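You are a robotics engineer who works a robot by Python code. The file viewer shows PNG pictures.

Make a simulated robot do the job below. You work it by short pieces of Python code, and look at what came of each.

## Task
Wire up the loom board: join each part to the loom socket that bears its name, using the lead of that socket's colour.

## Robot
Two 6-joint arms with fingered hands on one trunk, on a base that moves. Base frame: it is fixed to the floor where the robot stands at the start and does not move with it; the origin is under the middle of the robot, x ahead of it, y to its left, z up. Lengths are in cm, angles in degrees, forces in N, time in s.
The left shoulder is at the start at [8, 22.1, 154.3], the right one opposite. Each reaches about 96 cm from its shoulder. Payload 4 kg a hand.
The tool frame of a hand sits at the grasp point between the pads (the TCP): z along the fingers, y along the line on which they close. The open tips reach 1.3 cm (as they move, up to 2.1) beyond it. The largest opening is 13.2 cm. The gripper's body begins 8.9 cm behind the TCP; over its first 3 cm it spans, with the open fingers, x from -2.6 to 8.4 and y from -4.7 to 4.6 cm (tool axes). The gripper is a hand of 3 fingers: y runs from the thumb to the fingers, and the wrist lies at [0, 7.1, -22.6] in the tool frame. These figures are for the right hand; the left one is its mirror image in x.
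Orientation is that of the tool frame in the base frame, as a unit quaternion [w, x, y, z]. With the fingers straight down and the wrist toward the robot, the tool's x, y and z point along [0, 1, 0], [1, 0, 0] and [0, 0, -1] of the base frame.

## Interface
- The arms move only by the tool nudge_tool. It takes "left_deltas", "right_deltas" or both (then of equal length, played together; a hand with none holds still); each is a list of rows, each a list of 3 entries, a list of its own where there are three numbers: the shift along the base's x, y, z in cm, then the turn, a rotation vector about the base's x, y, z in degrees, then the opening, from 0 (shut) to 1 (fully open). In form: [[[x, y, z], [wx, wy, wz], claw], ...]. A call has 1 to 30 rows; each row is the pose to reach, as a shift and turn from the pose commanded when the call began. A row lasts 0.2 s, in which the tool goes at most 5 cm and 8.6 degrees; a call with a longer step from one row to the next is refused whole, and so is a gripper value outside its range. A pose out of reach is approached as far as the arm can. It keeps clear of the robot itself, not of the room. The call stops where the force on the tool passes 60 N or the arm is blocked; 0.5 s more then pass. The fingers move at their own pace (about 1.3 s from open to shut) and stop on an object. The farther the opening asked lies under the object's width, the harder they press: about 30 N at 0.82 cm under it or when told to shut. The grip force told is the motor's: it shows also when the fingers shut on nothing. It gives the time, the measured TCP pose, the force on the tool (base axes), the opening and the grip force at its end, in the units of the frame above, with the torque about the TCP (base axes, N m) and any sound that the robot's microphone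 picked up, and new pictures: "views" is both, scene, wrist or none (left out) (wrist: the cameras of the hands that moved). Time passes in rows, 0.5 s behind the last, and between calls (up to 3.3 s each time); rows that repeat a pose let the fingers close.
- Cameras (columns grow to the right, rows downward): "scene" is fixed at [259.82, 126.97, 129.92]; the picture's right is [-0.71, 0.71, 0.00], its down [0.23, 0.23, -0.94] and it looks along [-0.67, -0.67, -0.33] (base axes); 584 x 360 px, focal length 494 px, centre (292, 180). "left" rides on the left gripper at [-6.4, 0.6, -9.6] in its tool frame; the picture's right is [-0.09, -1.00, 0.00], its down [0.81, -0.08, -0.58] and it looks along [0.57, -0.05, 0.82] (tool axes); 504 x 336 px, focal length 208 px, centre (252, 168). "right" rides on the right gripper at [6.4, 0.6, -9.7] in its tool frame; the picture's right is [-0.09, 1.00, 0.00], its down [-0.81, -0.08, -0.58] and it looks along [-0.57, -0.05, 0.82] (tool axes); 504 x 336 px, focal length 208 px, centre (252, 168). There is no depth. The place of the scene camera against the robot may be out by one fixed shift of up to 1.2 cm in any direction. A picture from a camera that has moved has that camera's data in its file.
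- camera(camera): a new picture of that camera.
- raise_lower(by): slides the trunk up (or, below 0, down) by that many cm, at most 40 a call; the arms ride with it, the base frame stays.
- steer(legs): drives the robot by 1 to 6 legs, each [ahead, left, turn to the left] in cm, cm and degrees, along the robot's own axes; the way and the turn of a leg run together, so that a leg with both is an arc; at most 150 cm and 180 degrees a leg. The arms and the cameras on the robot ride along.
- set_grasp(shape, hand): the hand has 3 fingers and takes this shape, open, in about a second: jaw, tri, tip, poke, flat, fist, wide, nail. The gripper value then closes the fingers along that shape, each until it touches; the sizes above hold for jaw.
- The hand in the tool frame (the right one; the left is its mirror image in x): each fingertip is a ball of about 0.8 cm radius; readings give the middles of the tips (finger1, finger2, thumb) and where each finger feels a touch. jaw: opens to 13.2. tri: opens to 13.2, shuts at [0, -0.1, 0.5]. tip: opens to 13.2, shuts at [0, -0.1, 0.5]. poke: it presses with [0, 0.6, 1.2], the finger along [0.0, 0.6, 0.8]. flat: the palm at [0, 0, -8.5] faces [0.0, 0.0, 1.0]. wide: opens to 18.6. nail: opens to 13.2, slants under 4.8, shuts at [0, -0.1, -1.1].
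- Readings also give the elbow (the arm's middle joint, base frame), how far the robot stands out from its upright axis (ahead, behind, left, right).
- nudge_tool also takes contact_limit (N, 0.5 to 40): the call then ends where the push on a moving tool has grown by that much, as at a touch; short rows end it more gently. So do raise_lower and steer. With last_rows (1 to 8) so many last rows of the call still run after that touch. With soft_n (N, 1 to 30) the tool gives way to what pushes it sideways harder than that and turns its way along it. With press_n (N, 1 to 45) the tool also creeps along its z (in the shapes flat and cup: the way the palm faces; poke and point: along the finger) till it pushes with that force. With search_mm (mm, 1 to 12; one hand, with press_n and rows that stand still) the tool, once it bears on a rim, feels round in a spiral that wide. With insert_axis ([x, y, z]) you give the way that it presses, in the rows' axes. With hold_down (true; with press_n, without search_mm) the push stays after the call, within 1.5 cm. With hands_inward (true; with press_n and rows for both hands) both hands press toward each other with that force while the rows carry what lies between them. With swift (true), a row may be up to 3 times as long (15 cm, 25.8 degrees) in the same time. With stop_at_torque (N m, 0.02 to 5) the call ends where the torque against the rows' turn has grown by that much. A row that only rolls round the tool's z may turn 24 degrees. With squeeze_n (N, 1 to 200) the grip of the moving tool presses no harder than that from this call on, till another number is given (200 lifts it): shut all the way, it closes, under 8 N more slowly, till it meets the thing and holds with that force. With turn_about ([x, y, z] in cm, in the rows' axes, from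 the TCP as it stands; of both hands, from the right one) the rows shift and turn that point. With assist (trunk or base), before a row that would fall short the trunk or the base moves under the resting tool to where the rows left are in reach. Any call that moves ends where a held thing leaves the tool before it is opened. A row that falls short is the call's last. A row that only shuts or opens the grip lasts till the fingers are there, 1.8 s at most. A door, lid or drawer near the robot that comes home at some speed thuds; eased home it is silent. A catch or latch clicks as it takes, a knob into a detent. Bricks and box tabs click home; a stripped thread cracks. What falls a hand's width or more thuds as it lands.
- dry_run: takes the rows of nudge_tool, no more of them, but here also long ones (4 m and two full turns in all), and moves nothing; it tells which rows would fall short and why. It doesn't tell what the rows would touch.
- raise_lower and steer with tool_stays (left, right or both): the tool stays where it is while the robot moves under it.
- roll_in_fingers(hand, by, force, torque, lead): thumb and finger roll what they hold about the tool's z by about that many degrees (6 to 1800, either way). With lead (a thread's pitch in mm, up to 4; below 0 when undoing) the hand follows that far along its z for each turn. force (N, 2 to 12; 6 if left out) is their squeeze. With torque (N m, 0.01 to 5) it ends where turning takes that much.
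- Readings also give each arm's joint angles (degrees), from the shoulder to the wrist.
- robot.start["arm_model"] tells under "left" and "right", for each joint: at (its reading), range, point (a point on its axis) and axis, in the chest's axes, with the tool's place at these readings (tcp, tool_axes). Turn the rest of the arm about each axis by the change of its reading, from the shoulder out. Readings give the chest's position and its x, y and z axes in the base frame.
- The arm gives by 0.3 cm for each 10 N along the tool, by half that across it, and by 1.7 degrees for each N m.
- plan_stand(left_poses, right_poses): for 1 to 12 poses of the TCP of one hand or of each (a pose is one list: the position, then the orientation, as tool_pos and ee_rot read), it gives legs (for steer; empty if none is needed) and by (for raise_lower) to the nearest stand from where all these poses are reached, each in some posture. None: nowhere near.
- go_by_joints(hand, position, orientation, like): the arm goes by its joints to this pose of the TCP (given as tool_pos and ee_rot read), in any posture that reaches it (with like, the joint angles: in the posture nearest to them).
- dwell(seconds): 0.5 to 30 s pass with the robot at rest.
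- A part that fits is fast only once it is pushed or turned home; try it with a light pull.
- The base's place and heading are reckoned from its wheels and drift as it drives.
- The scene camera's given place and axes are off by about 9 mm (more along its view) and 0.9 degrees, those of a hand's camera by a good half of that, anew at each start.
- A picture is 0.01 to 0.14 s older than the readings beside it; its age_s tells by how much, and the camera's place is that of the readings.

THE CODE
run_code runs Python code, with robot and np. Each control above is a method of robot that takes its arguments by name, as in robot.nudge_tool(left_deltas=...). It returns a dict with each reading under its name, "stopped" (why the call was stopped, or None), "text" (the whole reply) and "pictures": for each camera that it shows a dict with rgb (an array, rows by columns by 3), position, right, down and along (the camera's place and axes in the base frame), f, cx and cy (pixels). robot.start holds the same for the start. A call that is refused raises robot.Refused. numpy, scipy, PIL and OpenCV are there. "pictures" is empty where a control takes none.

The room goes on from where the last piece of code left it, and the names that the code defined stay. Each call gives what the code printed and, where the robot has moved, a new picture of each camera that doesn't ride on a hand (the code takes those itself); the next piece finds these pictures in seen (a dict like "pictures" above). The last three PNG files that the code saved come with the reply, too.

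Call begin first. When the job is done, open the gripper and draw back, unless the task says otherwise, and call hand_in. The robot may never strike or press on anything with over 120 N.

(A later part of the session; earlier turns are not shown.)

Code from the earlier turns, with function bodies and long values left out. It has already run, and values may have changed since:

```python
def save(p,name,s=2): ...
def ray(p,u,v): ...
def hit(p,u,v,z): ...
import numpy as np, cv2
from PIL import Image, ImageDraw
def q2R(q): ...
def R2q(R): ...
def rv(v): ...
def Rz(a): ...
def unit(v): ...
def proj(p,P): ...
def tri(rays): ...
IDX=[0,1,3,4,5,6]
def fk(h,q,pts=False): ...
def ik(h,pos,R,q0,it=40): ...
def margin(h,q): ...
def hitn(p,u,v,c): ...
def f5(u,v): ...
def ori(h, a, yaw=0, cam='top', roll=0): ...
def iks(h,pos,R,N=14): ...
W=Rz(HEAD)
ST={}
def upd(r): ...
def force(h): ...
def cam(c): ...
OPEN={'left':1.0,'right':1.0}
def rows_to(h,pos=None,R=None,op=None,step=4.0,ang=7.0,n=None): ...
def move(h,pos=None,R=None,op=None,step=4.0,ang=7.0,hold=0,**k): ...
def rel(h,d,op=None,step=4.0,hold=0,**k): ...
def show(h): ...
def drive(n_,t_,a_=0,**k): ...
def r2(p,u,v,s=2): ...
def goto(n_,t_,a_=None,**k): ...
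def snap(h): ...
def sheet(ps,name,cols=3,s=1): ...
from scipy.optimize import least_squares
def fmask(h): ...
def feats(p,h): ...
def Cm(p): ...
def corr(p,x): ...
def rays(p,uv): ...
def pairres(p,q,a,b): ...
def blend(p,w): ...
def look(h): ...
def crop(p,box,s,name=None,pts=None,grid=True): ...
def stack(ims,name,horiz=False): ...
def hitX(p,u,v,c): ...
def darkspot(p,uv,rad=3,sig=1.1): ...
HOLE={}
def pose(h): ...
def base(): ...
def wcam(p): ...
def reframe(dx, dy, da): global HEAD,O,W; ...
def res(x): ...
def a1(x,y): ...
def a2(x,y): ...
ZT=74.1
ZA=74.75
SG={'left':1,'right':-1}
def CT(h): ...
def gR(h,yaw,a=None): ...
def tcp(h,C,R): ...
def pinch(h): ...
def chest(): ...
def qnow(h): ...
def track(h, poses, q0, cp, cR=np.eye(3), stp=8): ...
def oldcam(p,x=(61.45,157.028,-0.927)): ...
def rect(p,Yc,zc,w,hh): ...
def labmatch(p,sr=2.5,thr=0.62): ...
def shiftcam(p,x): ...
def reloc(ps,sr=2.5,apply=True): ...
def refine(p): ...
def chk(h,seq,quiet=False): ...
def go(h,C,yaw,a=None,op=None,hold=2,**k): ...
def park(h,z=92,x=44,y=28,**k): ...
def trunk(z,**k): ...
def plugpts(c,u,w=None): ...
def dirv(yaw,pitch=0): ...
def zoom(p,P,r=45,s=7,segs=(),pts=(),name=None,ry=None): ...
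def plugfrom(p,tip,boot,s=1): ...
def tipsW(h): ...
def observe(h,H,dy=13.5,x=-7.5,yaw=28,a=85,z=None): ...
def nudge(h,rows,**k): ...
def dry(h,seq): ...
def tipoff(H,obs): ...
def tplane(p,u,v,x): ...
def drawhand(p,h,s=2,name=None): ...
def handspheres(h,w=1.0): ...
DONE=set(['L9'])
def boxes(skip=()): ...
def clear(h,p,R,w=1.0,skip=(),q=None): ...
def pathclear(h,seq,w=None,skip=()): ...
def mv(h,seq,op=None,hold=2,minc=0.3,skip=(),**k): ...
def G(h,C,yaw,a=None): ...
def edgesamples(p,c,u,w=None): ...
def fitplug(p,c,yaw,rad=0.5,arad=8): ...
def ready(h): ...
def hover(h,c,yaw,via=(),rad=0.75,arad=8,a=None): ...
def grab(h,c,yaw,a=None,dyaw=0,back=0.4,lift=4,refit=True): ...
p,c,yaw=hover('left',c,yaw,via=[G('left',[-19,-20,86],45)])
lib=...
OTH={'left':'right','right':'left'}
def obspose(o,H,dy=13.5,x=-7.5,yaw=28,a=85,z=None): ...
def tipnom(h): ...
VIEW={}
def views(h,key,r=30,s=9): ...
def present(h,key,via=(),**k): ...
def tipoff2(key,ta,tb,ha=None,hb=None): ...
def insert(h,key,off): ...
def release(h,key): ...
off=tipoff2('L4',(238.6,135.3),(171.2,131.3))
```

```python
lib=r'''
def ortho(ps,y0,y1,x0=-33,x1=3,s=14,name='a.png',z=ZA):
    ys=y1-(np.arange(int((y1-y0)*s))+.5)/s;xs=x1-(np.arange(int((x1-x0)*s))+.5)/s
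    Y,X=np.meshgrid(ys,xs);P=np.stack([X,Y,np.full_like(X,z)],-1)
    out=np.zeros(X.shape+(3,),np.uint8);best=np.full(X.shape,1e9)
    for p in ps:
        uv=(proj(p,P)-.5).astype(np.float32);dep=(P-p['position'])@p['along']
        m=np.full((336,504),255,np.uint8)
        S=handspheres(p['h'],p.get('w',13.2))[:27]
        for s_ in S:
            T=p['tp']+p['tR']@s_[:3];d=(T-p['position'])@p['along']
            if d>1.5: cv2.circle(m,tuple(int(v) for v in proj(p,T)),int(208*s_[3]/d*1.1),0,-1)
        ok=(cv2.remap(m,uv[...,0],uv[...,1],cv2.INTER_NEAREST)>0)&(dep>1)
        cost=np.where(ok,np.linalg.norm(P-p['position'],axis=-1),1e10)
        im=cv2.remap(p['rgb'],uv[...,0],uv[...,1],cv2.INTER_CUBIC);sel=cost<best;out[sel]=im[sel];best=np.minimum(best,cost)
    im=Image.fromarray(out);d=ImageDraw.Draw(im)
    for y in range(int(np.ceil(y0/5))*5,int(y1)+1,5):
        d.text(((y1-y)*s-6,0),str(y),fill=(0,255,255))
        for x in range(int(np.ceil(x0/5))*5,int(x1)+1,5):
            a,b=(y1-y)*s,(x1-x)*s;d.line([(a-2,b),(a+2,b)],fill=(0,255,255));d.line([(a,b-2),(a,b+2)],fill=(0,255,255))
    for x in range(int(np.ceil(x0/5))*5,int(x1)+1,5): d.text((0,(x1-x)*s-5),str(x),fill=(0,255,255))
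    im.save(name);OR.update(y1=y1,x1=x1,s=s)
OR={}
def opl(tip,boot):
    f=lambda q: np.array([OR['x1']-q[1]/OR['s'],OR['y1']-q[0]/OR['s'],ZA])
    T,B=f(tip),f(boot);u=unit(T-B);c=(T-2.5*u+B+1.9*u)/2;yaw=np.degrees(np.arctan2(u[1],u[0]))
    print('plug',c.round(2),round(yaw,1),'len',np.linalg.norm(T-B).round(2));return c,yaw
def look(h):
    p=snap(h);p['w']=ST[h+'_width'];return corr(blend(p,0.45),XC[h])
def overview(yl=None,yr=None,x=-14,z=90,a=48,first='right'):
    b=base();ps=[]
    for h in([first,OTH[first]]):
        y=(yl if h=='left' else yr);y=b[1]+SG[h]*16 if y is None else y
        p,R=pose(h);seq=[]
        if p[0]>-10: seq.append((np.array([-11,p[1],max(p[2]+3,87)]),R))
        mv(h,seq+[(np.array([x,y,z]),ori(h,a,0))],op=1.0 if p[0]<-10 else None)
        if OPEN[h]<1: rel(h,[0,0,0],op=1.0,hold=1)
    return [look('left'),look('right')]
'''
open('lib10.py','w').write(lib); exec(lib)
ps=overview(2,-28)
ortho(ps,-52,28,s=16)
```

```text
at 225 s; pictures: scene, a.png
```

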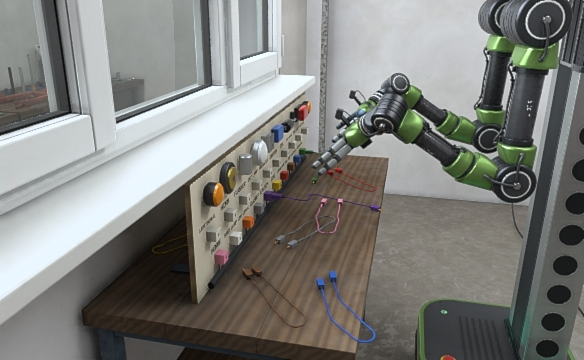

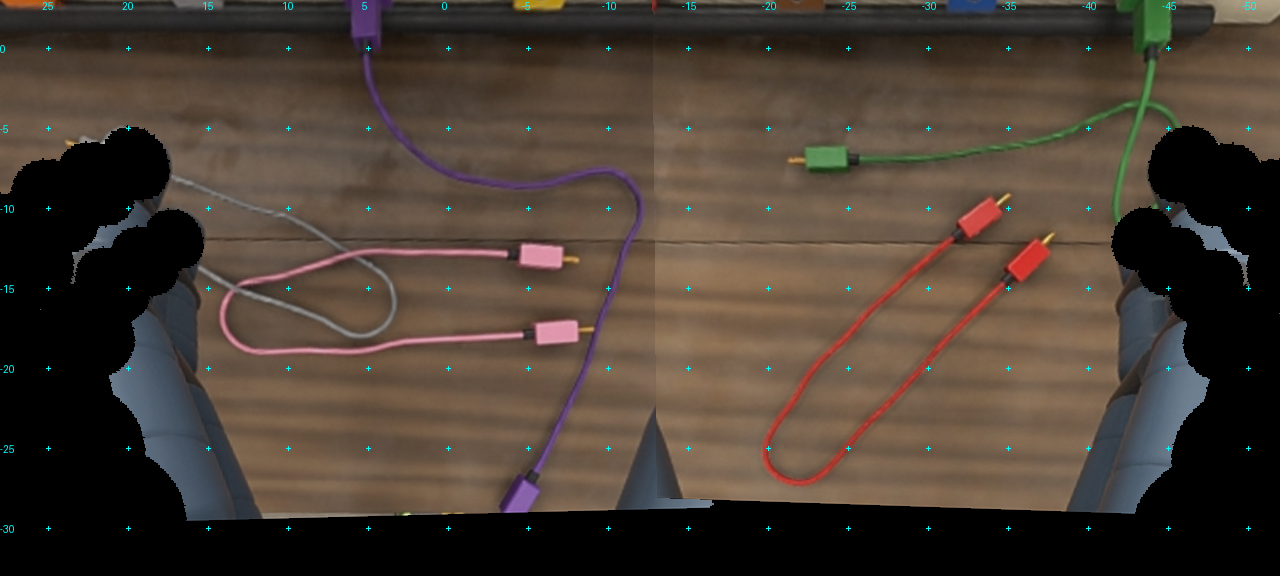

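```python
mv('left',[(np.array([-22,2,90.]),ori('left',35,0))])
p=look('left');ortho([p],-20,12,x0=-36,x1=-14,s=24)
```

```text
at 226 s; pictures: scene, a.png
```

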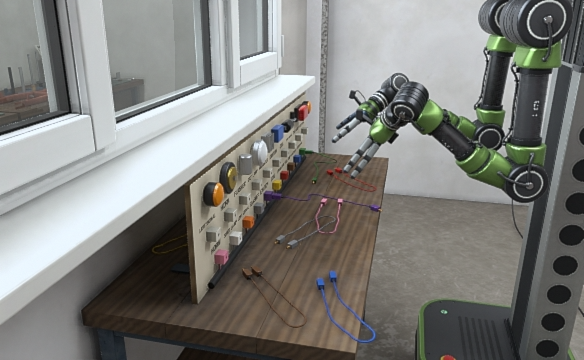

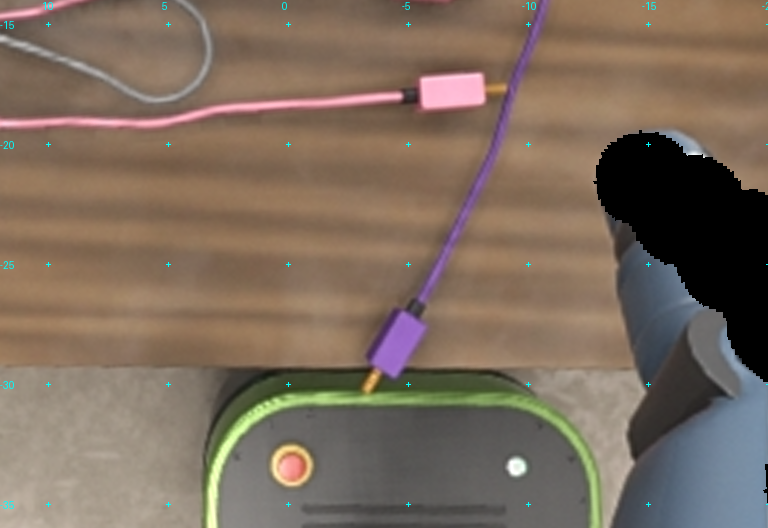

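```python
b=base()
mv('left',[(np.array([b[0]+50,b[1]+22,93.]),ori('left',80,0))])
mv('right',[(np.array([b[0]+50,b[1]-22,93.]),ori('right',80,0))])
goto(-72,70,0)
ps=[look('left'),look('right')];reloc(ps)
print(base())
mv('left',[(pose('left')[0]+[5,0,-3],ori('left',100,45))])
save(look('left'),'a.png');save(ps[1],'b.png')
```

```text
DRY left hand would fall short: row 1 (row 1: the arm would meet the robot's body; short by 1.7 cm and 15.0 degrees; the last pose is in reach with the trunk moved by -10.0 cm; with assist the robot looks for a place from which the rows are in reach)
Traceback (most recent call last):
  File "code46", line 3, in <module>
    mv('left',[(np.array([b[0]+50,b[1]+22,93.]),ori('left',80,0))])
    ~~^^^^^^^^^^^^^^^^^^^^^^^^^^^^^^^^^^^^^^^^^^^^^^^^^^^^^^^^^^^^^
AssertionError: dry
at 226 s; pictures: scene
```

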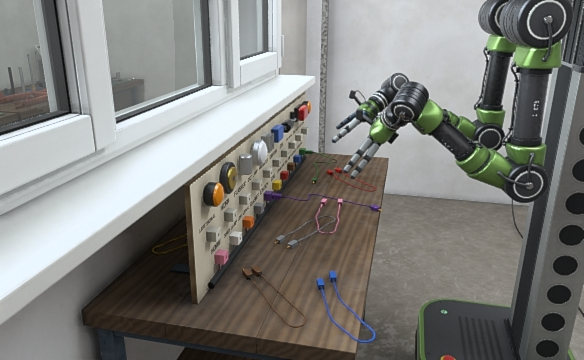

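```python
goto(-82,base()[1],0)
b=base()
mv('left',[(np.array([b[0]+58,b[1]+24,93.]),ori('left',80,0))])
mv('right',[(np.array([b[0]+58,b[1]-24,93.]),ori('right',80,0))])
goto(-82,62,0)
ps=[look('left'),look('right')];ps=reloc(ps,sr=3.5)
print(base())
mv('left',[(pose('left')[0]+[5,0,-3],ori('left',100,40))])
save(look('left'),'a.png');save(ps[1],'b.png')
```

```text
reloc 8 [ 0.43 -1.02 -0.55] res 0.35; reloc 7 [ 0.15 -0.    0.3 ] res 0.25; 
[-83.127  59.528   0.888]
DRY left hand would fall short: row 1 (row 1: the arm can't take that pose from this posture; short by 1.1 cm and 8.0 degrees; another posture of the arm reaches the last pose; with assist the robot looks for a place from which the rows are in reach)
Traceback (most recent call last):
  File "code47", line 9, in <module>
    mv('left',[(pose('left')[0]+[5,0,-3],ori('left',100,40))])
    ~~^^^^^^^^^^^^^^^^^^^^^^^^^^^^^^^^^^^^^^^^^^^^^^^^^^^^^^^^
AssertionError: dry
at 236 s; pictures: scene
```

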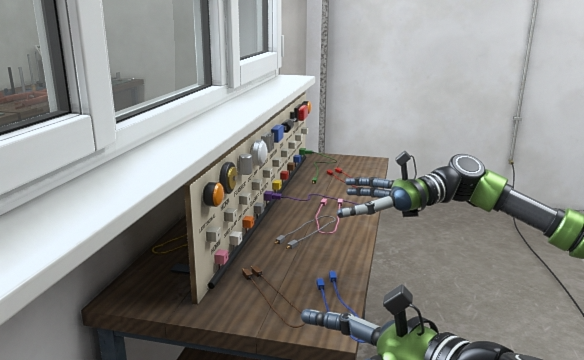

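```python
PR_left=ps[1]
goto(base()[0],base()[1],35)
mv('left',[(pose('left')[0]+[0,0,-3],ori('left',100,35))])
save(look('left'),'a.png');save(PR_left,'b.png')
```

```text
at 240 s; pictures: scene, a.png, b.png
```

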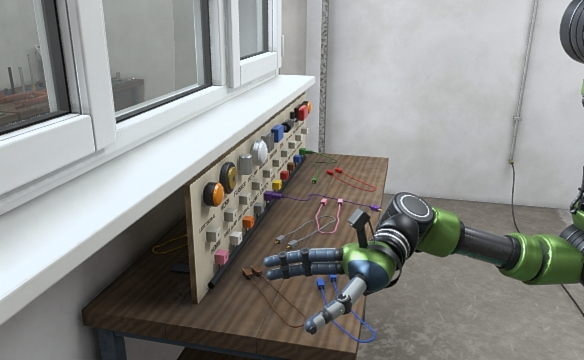

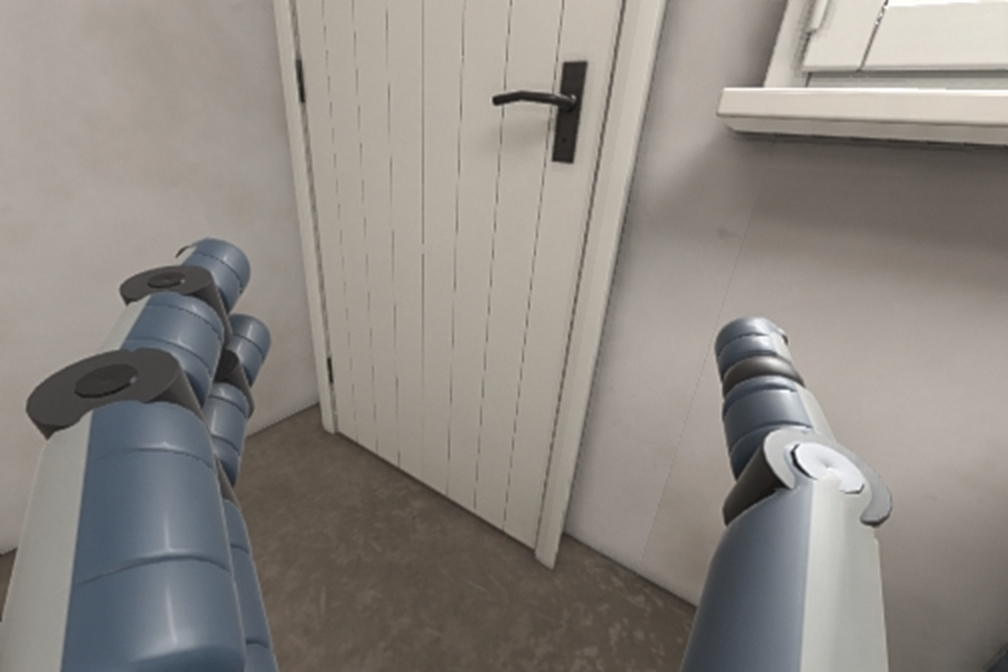

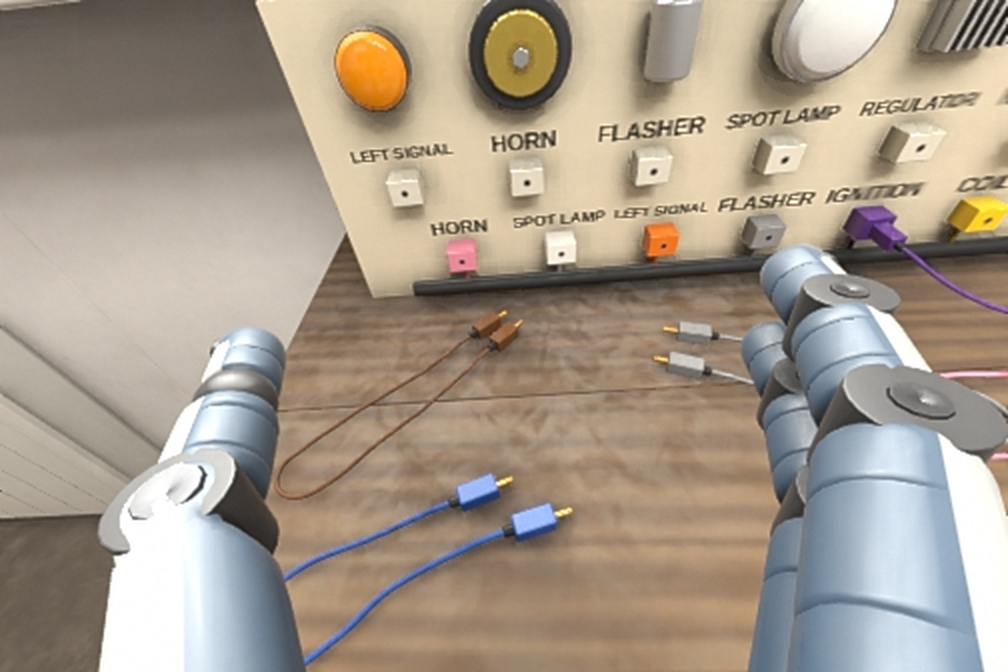

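```python
p=look('left')
print('sill end',hitX(p,722/2,88/2,3.2),hitX(p,718/2,115/2,3.2),'door frame',hit(p,553/2,568/2,0),'wall',hit(p,567/2,533/2,0),hit(p,695/2,606/2,0),'corner',hit(p,320/2,403/2,0),'handle',hitX(p,495/2,100/2,13))
print('table end',hit(PR_left,300/2,360/2,ZT),hit(PR_left,345/2,238/2,ZT),'board end',hitX(PR_left,373/2,296/2,2.2))
goto(-80,128,35)
goto(-80,128,-80)
goto(-30,128,-80)
print(base());show('left');show('right')
p=look('left');save(p,'a.png')
```

```text
sill end [  3.2   118.021 103.364] [  3.2   117.686 100.496] door frame [ 11.346 130.006   0.   ] wall [ 23.098 131.801   0.   ] [23.206 98.266  0.   ] corner [ 18.219 234.585   0.   ] handle [ 13.    158.088 102.593]
table end [-6.596 57.076 74.1  ] [15.036 58.77  74.1  ] board end [ 2.2   52.085 74.182]
[-31.051 127.777 -80.212]
left p [ 2.67 74.67 89.89] z [ 0.15 -0.97  0.17] y [0.99 0.16 0.01] F [-0.3 -0.3 -0.2] w 13.16 g 0.1 q [19.8, -13.2, 103.1, 98.8, -61.2, -11.2]
right p [-45.4   66.58  93.07] z [ 0.17 -0.97 -0.17] y [-0.98 -0.17 -0.  ] F [-0.4 -0.   0.3] w 13.21 g 0.1 q [18.2, -13.0, 121.3, 71.4, -63.6, 31.3]
at 253 s; pictures: scene, a.png
```

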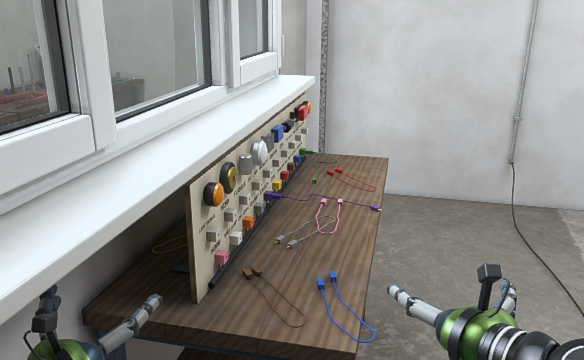

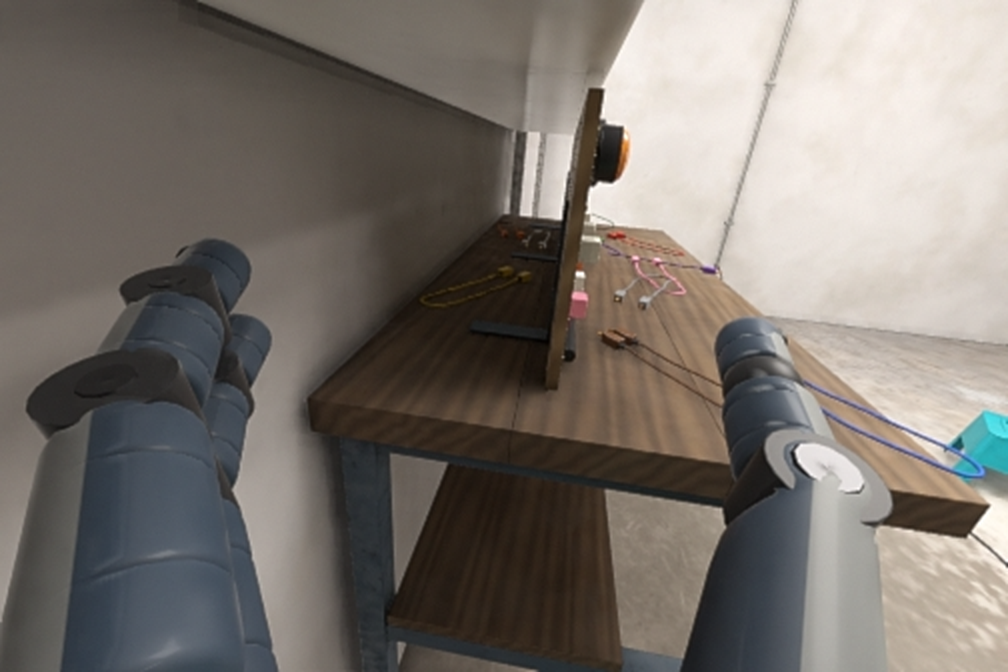

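```python
def relocpts(obs):
    def res(x): return np.concatenate([proj(p,Rz(x[2])@np.array(P)+[x[0],x[1],0])-np.array(uv) for p,P,uv in obs])
    s=least_squares(res,np.zeros(3));print('relocpts',s.x.round(2),res(s.x).round(1));reframe(*s.x);return s.x
PL_end=p
crop(p,(195,35,365,205),7,'a.png')
gp=hit(PR_left,693/2,331/2,ZA),hit(PR_left,686/2,364/2,ZA),hit(PR_left,489/2,322/2,ZA),hit(PR_left,504/2,336/2,ZA)
print(gp, hitX(PR_left,258/2,2/2,2.2))
```

```text
(array([-6.714, 21.445, 74.75 ]), array([-10.406,  23.174,  74.75 ]), array([-3.802, 39.337, 74.75 ]), array([-5.82, 37.92, 74.75])) [ 2.2   52.018 99.053]
at 253 s; pictures: a.png
```

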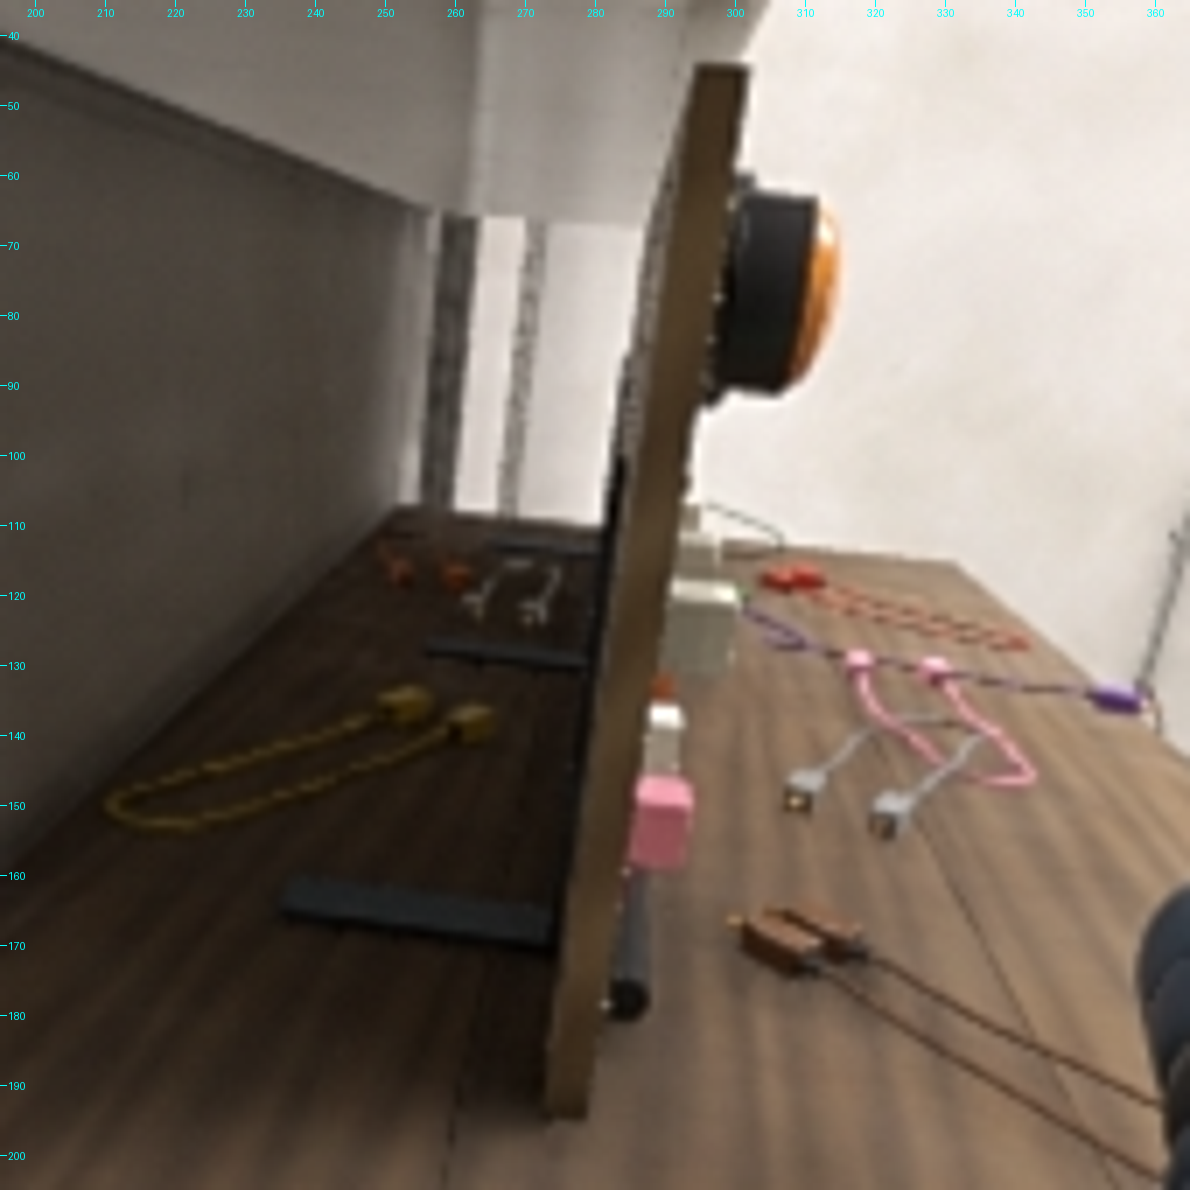

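```python
f7=lambda x,y:(195+x/7,35+y/7)
x=relocpts([(p,(2.2,52.05,74.1),f7(587,1117)),(p,(2.2,52.05,99.05),f7(749,65)),(p,(-6.71,21.45,74.75),f7(805,789)),(p,(-10.4,23.17,74.75),f7(891,813)),(p,(-28.2,-4.5,74.75),f7(1115,698)),(p,(-13,-5.8,74.75),f7(858,663)),(p,(-3.8,39.34,74.75),f7(780,945))])
p=shiftcam(p,x);print(base())
for nm,uv,z in [('board back',f7(545,1117),ZT),('foot end near',f7(281,918),ZT),('foot end far top',f7(295,878),ZT+.6),('foot2',f7(425,658),ZT),('y1',f7(404,706),ZA),('y2',f7(468,724),ZA),('loop tip',f7(112,805),74.3),('loop near',f7(190,825),74.3),('back corner',(308/2,399/2),ZT),('back far',f7(398,507),ZT),('front corner',(990/2,505/2),ZT),('w1',f7(478,605),ZA),('w2',f7(535,612),ZA),('o1',f7(400,575),ZA),('o2',f7(458,577),ZA)]:
    print(nm,hit(p,*uv,z).round(1))
print('sill under at wall',hitX(p,*f7(0,45),21.8),hitX(p,*f7(0,90),21.8),'sill front',hit(p,645/2,2/2,100.3))
```

```text
relocpts [-3.23 -1.63 -0.3 ] [-0.1  0.4  0.6 -0.6 -0.3 -0.1  0.1 -0.3  0.6  0.1  0.1  0.2 -1.  -0.9]
[-28.499 129.265 -79.913]
board back [ 3.3 52.2 74.1]
foot end near [13.  41.7 74.1]
foot end far top [13.  39.4 74.7]
foot2 [13.   2.8 74.1]
y1 [12.4 15.8 74.8]
y2 [ 9.  17.6 74.8]
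loop tip [21.7 33.6 74.3]
loop near [18.2 34.6 74.3]
back corner [23.  59.4 74.1]
back far [ 23.  -54.7  74.1]
front corner [-29.2  59.3  74.1]
w1 [ 11.2 -10.7  74.8]
w2 [  7.4 -10.5  74.8]
o1 [ 17.6 -18.1  74.8]
o2 [ 13.5 -19.7  74.8]
sill under at wall [21.8   42.724 99.298] [21.8   42.81  98.221] sill front [  1.917  65.776 100.3  ]
at 253 s; pictures: none, as the robot has not moved
```

```python
def boxes(skip=()):
    B=[('table',(-29.5,-57,70),(23,59.3,ZT)),('board',(2.2,-52.2,74),(3.4,52.2,99.1)),('bracket',(3.3,-42,74),(4,42,88)),('parts',(-2.3,-49,91.5),(2.2,49,98)),('sill',(2.3,-66,100.2),(23,118,103.5)),('wall',(23,-80,0),(40,240,250)),('window',(15,-62,103),(40,116,250)),('door',(11,129,0),(40,240,250)),('loom',(0.8,-48,74.5),(2.2,48,76.3)),
       ('foot',(3.3,39.2,74),(13,41.9,74.75)),('foot',(3.3,-41.9,74),(13,-39.2,74.75)),('jamb',(17,-84,0),(32,-76,250))]
    for k,P in HOLE.items():
        B.append((k,P+[0,-1.2,-1.2],P+[2.2,1.2,1.2]))
        if k in DONE: B.append(('plug'+k,P+[-3.3,-.7,-.7],P+[0,.7,.7]))
    return [b for b in B if b[0] not in skip]
def boxdist(P,r,skip=()):
    B=boxes(skip);lo=np.array([b[1] for b in B]);hi=np.array([b[2] for b in B])
    D=np.linalg.norm(np.maximum(np.maximum(lo[None]-P[:,None],P[:,None]-hi[None]),0),axis=2)-r[:,None]
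    i,j=np.unravel_index(D.argmin(),D.shape);return round(float(D[i,j]),1),B[j][0],int(i)
def armclear(h,q,cp,cR):
    J=fk(h,q,True)[2]@cR.T+cp
    A=np.array([J[2]+(J[4]-J[2])*t for t in np.linspace(0,1,9)]+[J[1]+(J[2]-J[1])*t for t in np.linspace(0,.85,7)]+[J[0]])
    return boxdist(A,np.array([7,6.5,6,5,4.5,4.5,5,5.2,5.5,8,7,6,5.5,5.5,5.5,6,8.]))
def HK(h,B,yaw,a=52):
    R=gR(h,yaw,a);return np.array(B,float)-R@np.array([1.2*SG[h],0.35,0.3]),R
h='left'
poses=[HK(h,[19,32,75],-62),HK(h,[16,45,75],-62),HK(h,[13,57,75],-62),G(h,[14,40,75],-70),G(h,[12,38,75],-80),G(h,[10,66,82],-70)]
for p_,R_ in poses: print(clear(h,p_,R_,0.5,('table','foot')))
best=[]
for cz in [98,104,110,116]:
  for bx in [-44,-36,-28]:
    for by in [106,114,122]:
        cp=np.array([bx,by,cz]);cR=Rz(-80);q=np.array([20,0,0,110,50,-70,50.]);mm=99;cl=(99,);ok=True
        for p_,R_ in poses:
            q,e=ik(h,cR.T@(p_-cp),cR.T@R_,q);ok&=e<0.2;mm=min(mm,margin(h,q));cl=min(cl,armclear(h,q,cp,cR))
        if ok: best.append((cl[0],round(mm),cz,bx,by,cl,q[IDX].round()))
for b_ in sorted(best,key=lambda x:-min(x[0],x[1]/3))[:8]: print(b_)
```

```text
(1.2, 'wall', 31)
(2.8, 'sill', 31)
(2.8, 'sill', 31)
(2.4, 'board', 27)
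(2.0, 'board', 27)
(-1.6, 'sill', 31)
(-1.8, 2, 104, -36, 114, (-1.8, 'sill', 8), array([  32.,   15.,  135.,   54., -113.,   63.]))
(-1.8, 4, 104, -28, 114, (-1.8, 'sill', 8), array([  20.,   10.,  143.,   46., -111.,   69.]))
(-1.8, 2, 110, -36, 106, (-1.8, 'sill', 8), array([  43.,   -0.,  141.,   58., -113.,   50.]))
(-1.8, 9, 110, -36, 114, (-1.8, 'sill', 8), array([  32.,    7.,  132.,   50., -106.,   53.]))
(-1.8, 4, 116, -44, 106, (-1.8, 'sill', 8), array([  51.,    3.,  125.,   57., -111.,   35.]))
(-1.8, 9, 116, -36, 106, (-1.8, 'sill', 8), array([  43.,   -7.,  135.,   54., -106.,   40.]))
(-3.1, 8, 110, -28, 114, (-3.1, 'sill', 13), array([  20.,    1.,  139.,   43., -102.,   60.]))
(-3.3, 4, 116, -28, 106, (-3.3, 'sill', 13), array([ 30., -17., 143.,  48., -98.,  45.]))
at 253 s; pictures: none, as the robot has not moved
```

```python
poses=[HK(h,[19,32,75],-60,57),HK(h,[19,32,77],-60,57),HK(h,[16,45,75],-60,57),HK(h,[13,57,75],-60,57),G(h,[14,40,75],-70),G(h,[12,38,75],-80),G(h,[8,62,78],-70)]
for p_,R_ in poses: print(clear(h,p_,R_,0.5,('table','foot')))
best=[]
for cz in [104,110,116,122]:
  for bx in [-52,-44,-36,-28]:
    for by in [110,118,126]:
        cp=np.array([bx,by,cz]);cR=Rz(-75);q=np.array([20,0,0,110,50,-70,50.]);mm=99;cl=(99,);ok=True
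        for p_,R_ in poses:
            q,e=ik(h,cR.T@(p_-cp),cR.T@R_,q);ok&=e<0.2;mm=min(mm,margin(h,q));
            cp_=cp;J=fk(h,q,True)[2]@cR.T+cp
            A=np.array([J[2]+(J[4]-J[2])*t for t in np.linspace(0,.75,7)]+[J[1]+(J[2]-J[1])*t for t in np.linspace(0,.85,7)]+[J[0]])
            cl=min(cl,boxdist(A,np.array([7,6.5,6,5,4.5,4.5,5,8,7,6,5.5,5.5,5.5,6,8.])))
        if ok: best.append((cl[0],round(mm),cz,bx,by,cl,q[IDX].round()))
for b_ in sorted(best,key=lambda x:-min(x[0],x[1]/4))[:6]: print(b_)
```

```text
(1.6, 'wall', 13)
(1.6, 'wall', 13)
(2.7, 'board', 27)
(4.3, 'sill', 31)
(2.4, 'board', 27)
(2.0, 'board', 27)
(2.4, 'sill', 31)
(4.7, 9, 104, -36, 110, (4.7, 'board', 6), array([  22.,   10.,  133.,   48., -106.,   58.]))
(2.2, 16, 110, -36, 110, (2.2, 'sill', 12), array([ 22.,   3., 128.,  46., -99.,  50.]))
(3.3, 6, 104, -44, 110, (3.3, 'sill', 6), array([  31.,   16.,  123.,   53., -109.,   52.]))
(-1.3, 7, 104, -28, 110, (-1.3, 'sill', 8), array([   9.,    5.,  140.,   40., -102.,   65.]))
(-1.3, 12, 110, -44, 110, (-1.3, 'sill', 1), array([  31.,   10.,  119.,   51., -103.,   44.]))
(-1.7, 24, 116, -36, 110, (-1.7, 'sill', 13), array([ 22.,  -2., 122.,  45., -91.,  42.]))
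at 253 s; pictures: none, as the robot has not moved
```

```python
for cz,bx,by in [(105,-37,108),(105,-37,105),(107,-38,106)]:
    cp=np.array([bx,by,cz]);cR=Rz(-75);q=np.array([20,0,0,110,50,-70,50.]);out=[]
    for p_,R_ in poses:
        q,e=ik(h,cR.T@(p_-cp),cR.T@R_,q);out.append((round(e,1),round(margin(h,q)),armclear(h,q,cp,cR)))
    print(cz,bx,by,out)
show('left');show('right')
mv('left',[(np.array([-6,72,86.]),ori('left',85,-75))],op=0.3)
mv('right',[(np.array([-46,66,88.]),ori('right',85,-80))],op=0.3)
trunk(105,tool_stays='both')
goto(-37,129,-75)
show('left');show('right');print(base())
```

```text
105 -37 108 [(np.float64(0.0), 41, (2.2, 'wall', 8)), (np.float64(0.0), 39, (2.0, 'sill', 8)), (np.float64(0.0), 26, (4.0, 'sill', 8)), (np.float64(0.0), 17, (4.0, 'sill', 8)), (np.float64(0.0), 28, (3.9, 'wall', 8)), (np.float64(0.0), 24, (2.5, 'wall', 8)), (np.float64(0.0), 8, (2.2, 'sill', 8))]
105 -37 105 [(np.float64(0.0), 37, (2.2, 'wall', 8)), (np.float64(0.0), 35, (2.0, 'sill', 8)), (np.float64(0.0), 24, (4.0, 'sill', 8)), (np.float64(0.0), 15, (4.0, 'sill', 8)), (np.float64(0.0), 25, (3.9, 'wall', 8)), (np.float64(0.0), 21, (2.5, 'wall', 8)), (np.float64(0.0), 6, (2.2, 'sill', 8))]
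107 -38 106 [(np.float64(0.0), 41, (2.2, 'wall', 8)), (np.float64(0.0), 39, (2.0, 'sill', 8)), (np.float64(0.0), 27, (4.0, 'sill', 8)), (np.float64(0.0), 18, (4.0, 'sill', 8)), (np.float64(0.0), 28, (3.9, 'wall', 8)), (np.float64(0.0), 23, (2.5, 'wall', 8)), (np.float64(0.0), 8, (2.2, 'sill', 8))]
left p [ 5.49 76.33 89.89] z [ 0.16 -0.97  0.17] y [0.99 0.16 0.01] F [-0.3 -0.3 -0.2] w 13.16 g 0.1 q [19.8, -13.2, 103.1, 98.8, -61.2, -11.2]
right p [-42.53  67.99  93.07] z [ 0.18 -0.97 -0.17] y [-0.98 -0.18 -0.  ] F [-0.4 -0.   0.3] w 13.21 g 0.1 q [18.2, -13.0, 121.3, 71.4, -63.6, 31.3]
left p [-10.26  74.1   86.02] z [ 0.34 -0.94 -0.08] y [ 0.94  0.34 -0.  ] F [-0.3  0.2 -1.4] w 3.98 g 0.0 q [-8.9, -3.6, 136.5, 33.9, -52.1, 69.0]
right p [-49.44  64.62  87.78] z [ 0.25 -0.96 -0.09] y [-0.97 -0.25  0.  ] F [-0.1 -0.4 -0.5] w 3.89 g 0.0 q [24.2, 1.5, 134.7, 68.2, -75.3, 53.0]
[-37.313 128.7   -75.113]
at 262 s; pictures: scene
```

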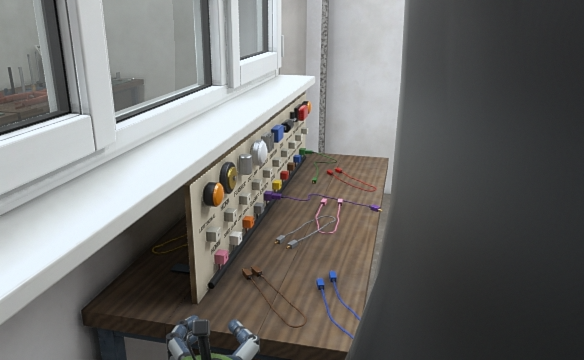

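```python
def clear(h,p,R,w=1.0,skip=(),q=None):
    S=handspheres(h,w);c=boxdist(S[:,:3]@R.T+p,S[:,3],skip)
    if q is not None:
        cp,cR=chest();a=armclear(h,q,cp,cR)
        if a[0]-0.7<c[0]: c=(round(a[0]-0.7,1),'arm '+a[1],a[2])
    return c
goto(-37,119,-75,tool_stays='left')
seq=[G('left',[-6,64,79],-65,66),G('left',[9,61,78.5],-65,64)]
print(pathclear('left',seq))
mv('left',seq,minc=1.0,step=3,contact_limit=8)
show('left')
p=look('left');save(p,'a.png',3)
```

```text
(2.3, 'arm sill', 8)
left p [ 8.48 61.28 79.39] z [ 0.38 -0.82 -0.43] y [0.9  0.22 0.37] F [-0.8 -0.1  0.4] w 3.98 g 0.0 q [12.7, 19.7, 114.0, 37.5, -89.8, 56.9]
at 277 s; pictures: scene, a.png
```

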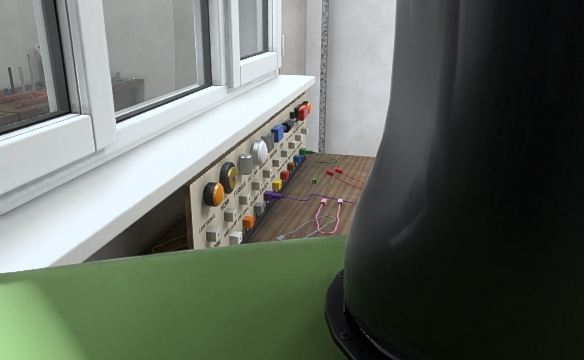

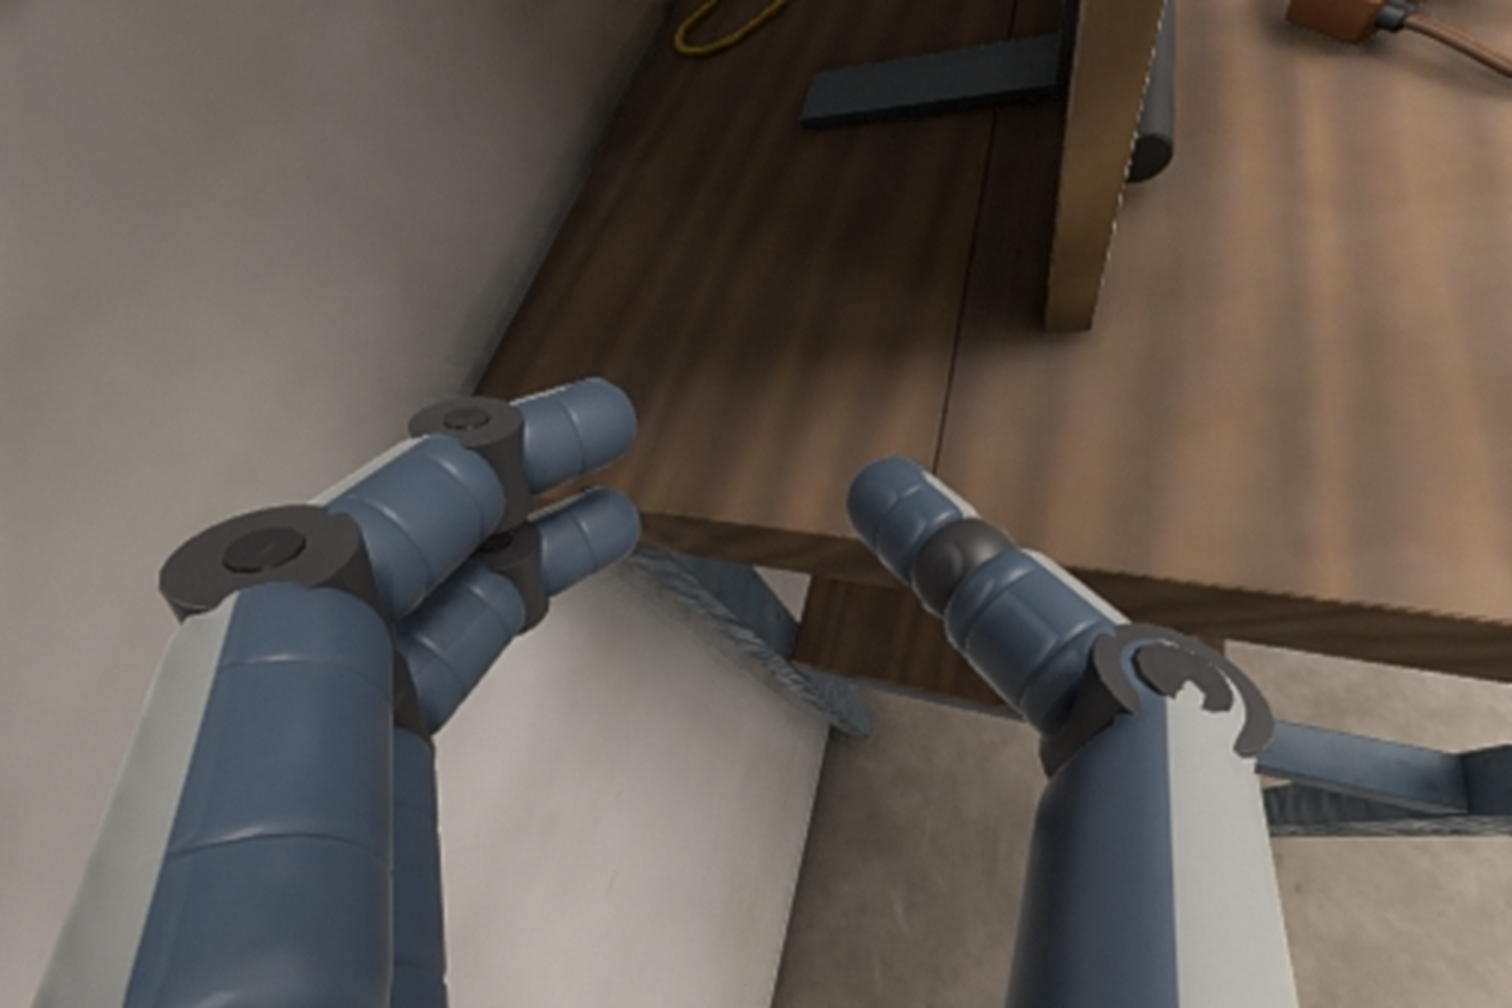

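```python
def h3(p,u,v,z=ZT): return hit(p,u/3,v/3,z).round(2)
print([h3(p,*uv) for uv in [(1091,330),(1044,331),(803,128),(1060,97),(940,440),(1012,30),(480,390),(668,5),(640,514),(1500,622)]])
goto(-37,107,-75,tool_stays='left');print(base())
mv('left',[G('left',[14,49,78],-62,62)],minc=1.0,step=3,contact_limit=8)
p=look('left');save(p,'a.png',3)
```

```text
[array([ 2.33, 52.25, 74.1 ]), array([ 3.5 , 52.29, 74.1 ]), array([13.23, 41.78, 74.1 ]), array([ 3.82, 41.92, 74.1 ]), array([ 5.77, 56.07, 74.1 ]), array([ 5.81, 37.42, 74.1 ]), array([22.9 , 55.19, 74.1 ]), array([24.05, 29.5 , 74.1 ]), array([14.06, 59.37, 74.1 ]), array([-4.81, 59.23, 74.1 ])]
[-37.404 107.307 -75.513]
at 287 s; pictures: scene, a.png
```

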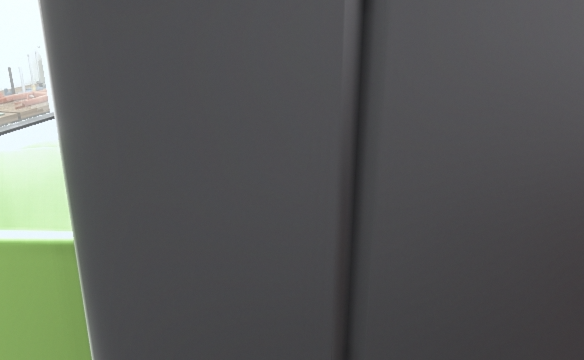

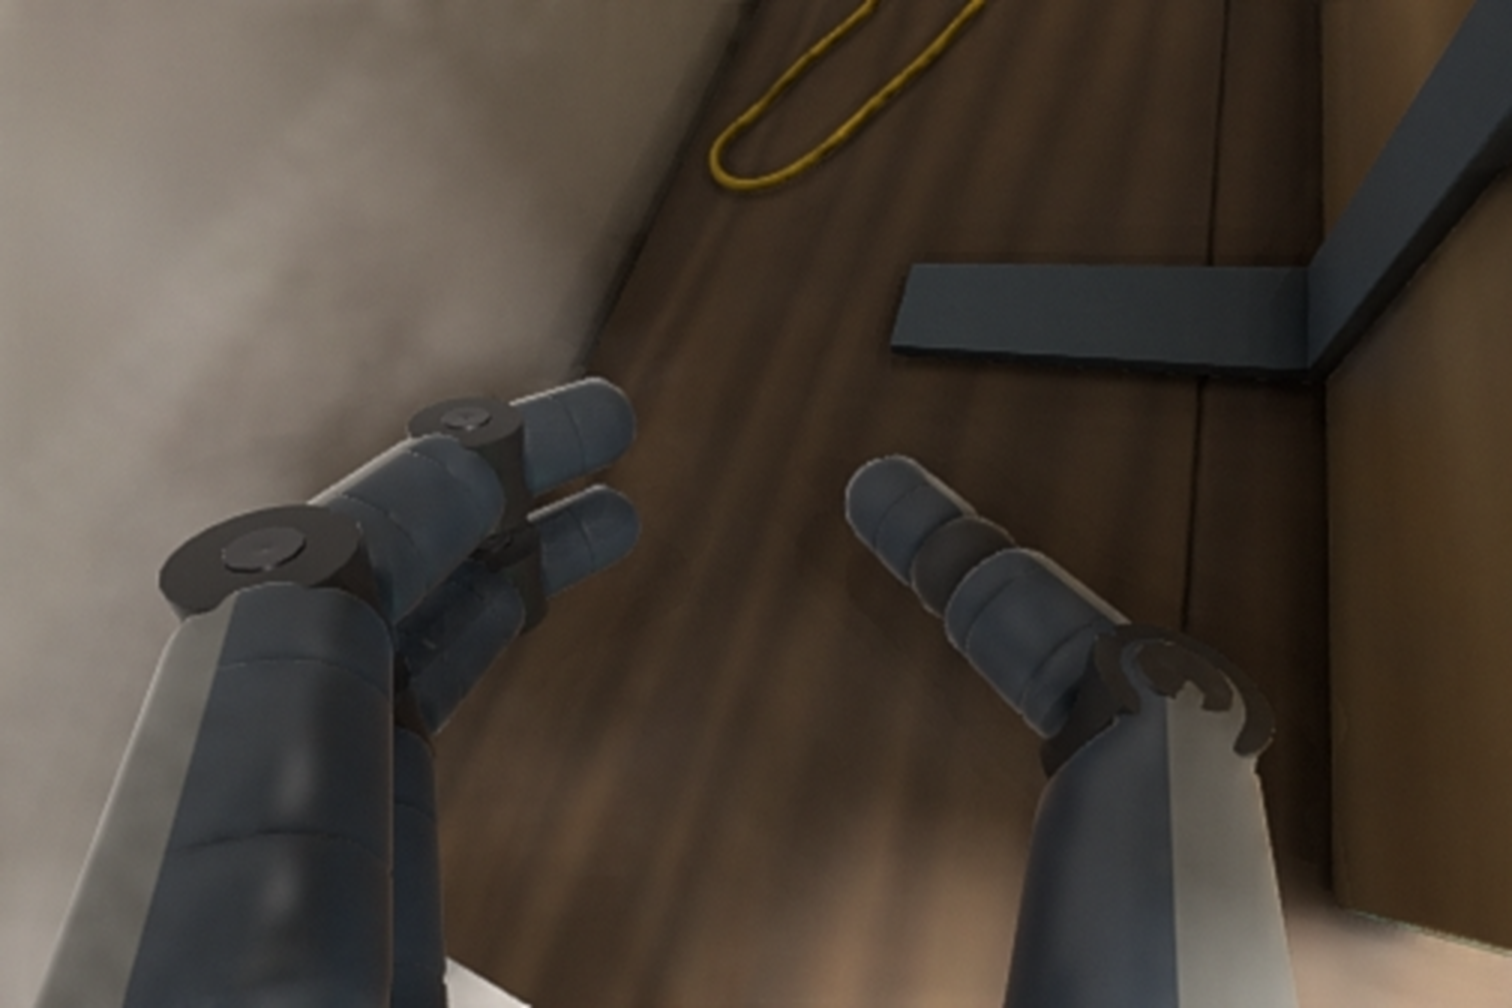

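```python
print('ref',[h3(p,*uv) for uv in [(1334,902),(892,353),(1184,620),(1226,10),(590,360),(750,10)]])
print('loop',[h3(p,*uv,74.3) for uv in [(870,5),(780,85),(716,150),(722,178),(755,186),(820,152),(900,80),(978,5)]])
mv('left',[HK('left',[18.3,34,76.8],-60,57)],op=0.0,minc=1.0,step=2,hold=4,contact_limit=6)
print(ST['left_fingertips'],tipsW('left'))
p=look('left');save(p,'a.png',2)
```

```text
ref [array([ 3.6 , 52.38, 74.1 ]), array([13.38, 41.94, 74.1 ]), array([ 5.98, 48.05, 74.1 ]), array([ 6.03, 28.13, 74.1 ]), array([23.44, 43.05, 74.1 ]), array([23.84, 23.98, 74.1 ])]
loop [array([18.03, 25.37, 74.3 ]), array([20.54, 29.78, 74.3 ]), array([22.09, 33.27, 74.3 ]), array([21.28, 34.8 , 74.3 ]), array([19.79, 35.29, 74.3 ]), array([17.79, 33.73, 74.3 ]), array([15.75, 30.23, 74.3 ]), array([13.74, 26.39, 74.3 ])]
[[-1.24, 0.19, 0.41], [1.25, 0.26, 0.35], [-0.08, -0.31, 0.16]] [[17.435 32.214 78.487]
 [17.764 33.865 76.65 ]
 [17.016 33.009 77.565]]
at 294 s; pictures: scene, a.png
```

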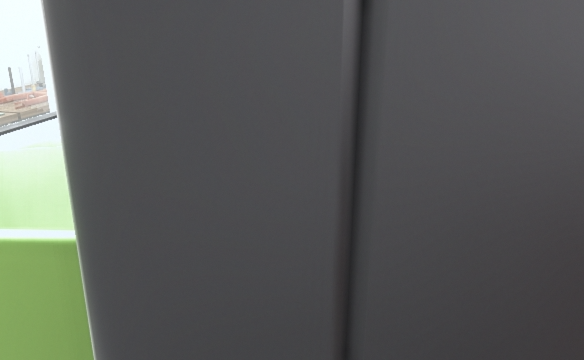

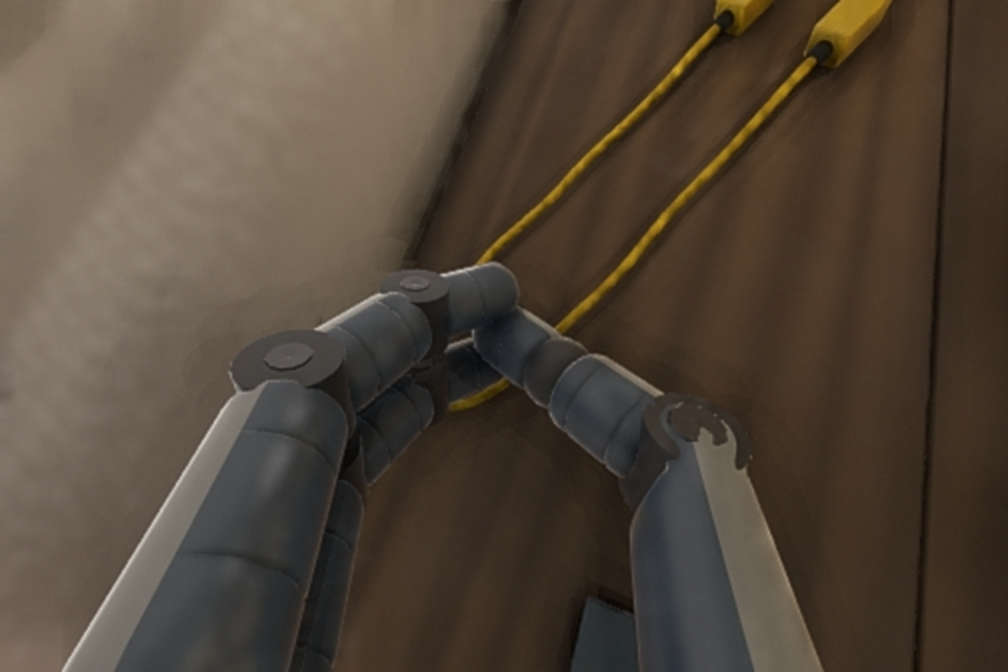

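```python
d=np.array([19.0,32.0,75.9])-tipsW('left')[1]
print(clear('left',pose('left')[0]+d,pose('left')[1],0.0))
rel('left',d,step=0.6,contact_limit=5)
rel('left',[0,0,-1.3],step=0.12,contact_limit=2);print(tipsW('left')[1],force('left'),ST.get('left_touch'))
def drag(h,pts,step=0.7,N=2):
    P=[np.zeros(2)]+[np.array(q,float) for q in pts];rows=[]
    for a,b in zip(P[:-1],P[1:]):
        n=int(np.ceil(np.linalg.norm(b-a)/step))
        rows+=[[(W@np.r_[a+(b-a)*(i+1)/n,0]).tolist(),[0,0,0],float(OPEN[h])] for i in range(n)]
    r=nudge(h,rows,press_n=N,insert_axis=[0,0,-1]);print(tipsW(h)[1],force(h),r.get(h+'_touch'));return r
drag('left',[(0.7,2.5),(0.7,10)])
p=look('left');save(p,'a.png',2)
```

```text
(1.1, 'table', 9)
STOPPED: stopped in row 11 (left hand): the force on the tool changed by as much as was asked; the commanded pose now l
[19.178 31.859 74.89 ] [ 0.466 -0.976  1.4  ] [None, [0.89, 0.83, 0.55], [0.14, -0.39, 0.44]]
[19.793 41.901 74.9  ] [-0.048 -1.252  2.1  ] None
at 302 s; pictures: scene, a.png
```

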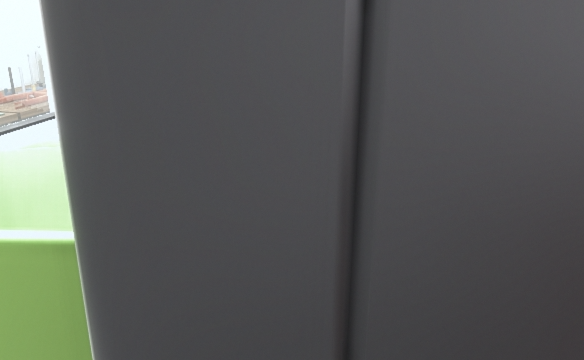

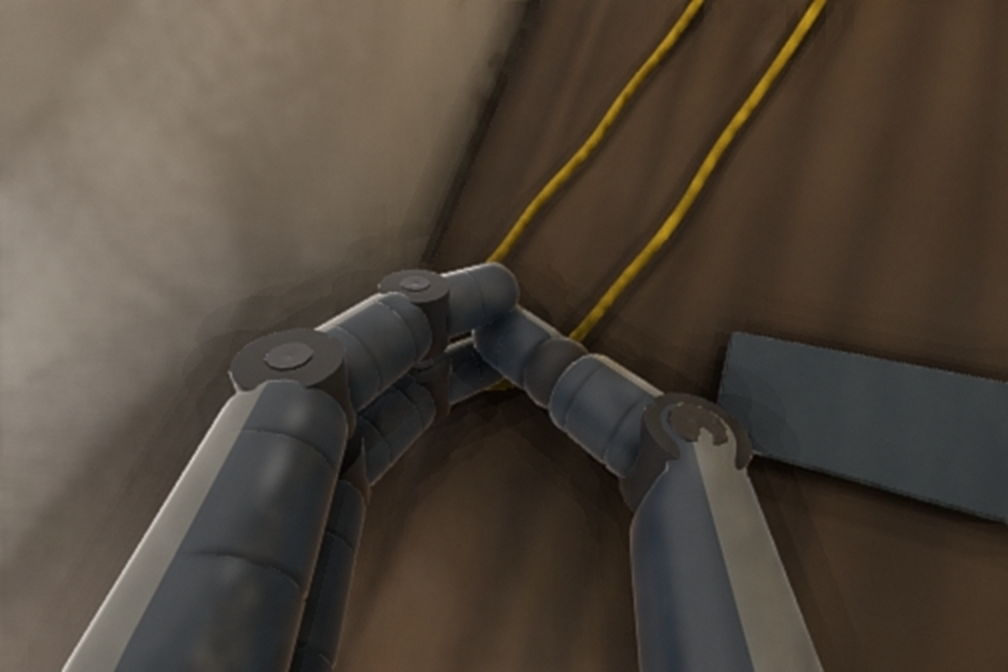

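```python
p0,R0=pose('left')
print(pathclear('left',[(p0+[-0.5,10,0],R0),(p0+[-2.5,16,0],R0)],skip=('table',)),dry('left',[(p0+[-0.5,10,0],R0),(p0+[-2.5,16,0],R0)]))
drag('left',[(-0.5,10),(-2.5,16)])
rel('left',[0,-0.6,2.5],step=0.8)
mv('left',[G('left',[15,45,78.5],-64,62)],op=0.3,minc=1.0,step=3)
p=look('left');save(p,'a.png',2)
```

```text
(0.9, 'arm wall', 8) True
[17.221 57.754 74.859] [ 0.345 -0.788  2.   ] None
at 311 s; pictures: scene, a.png
```

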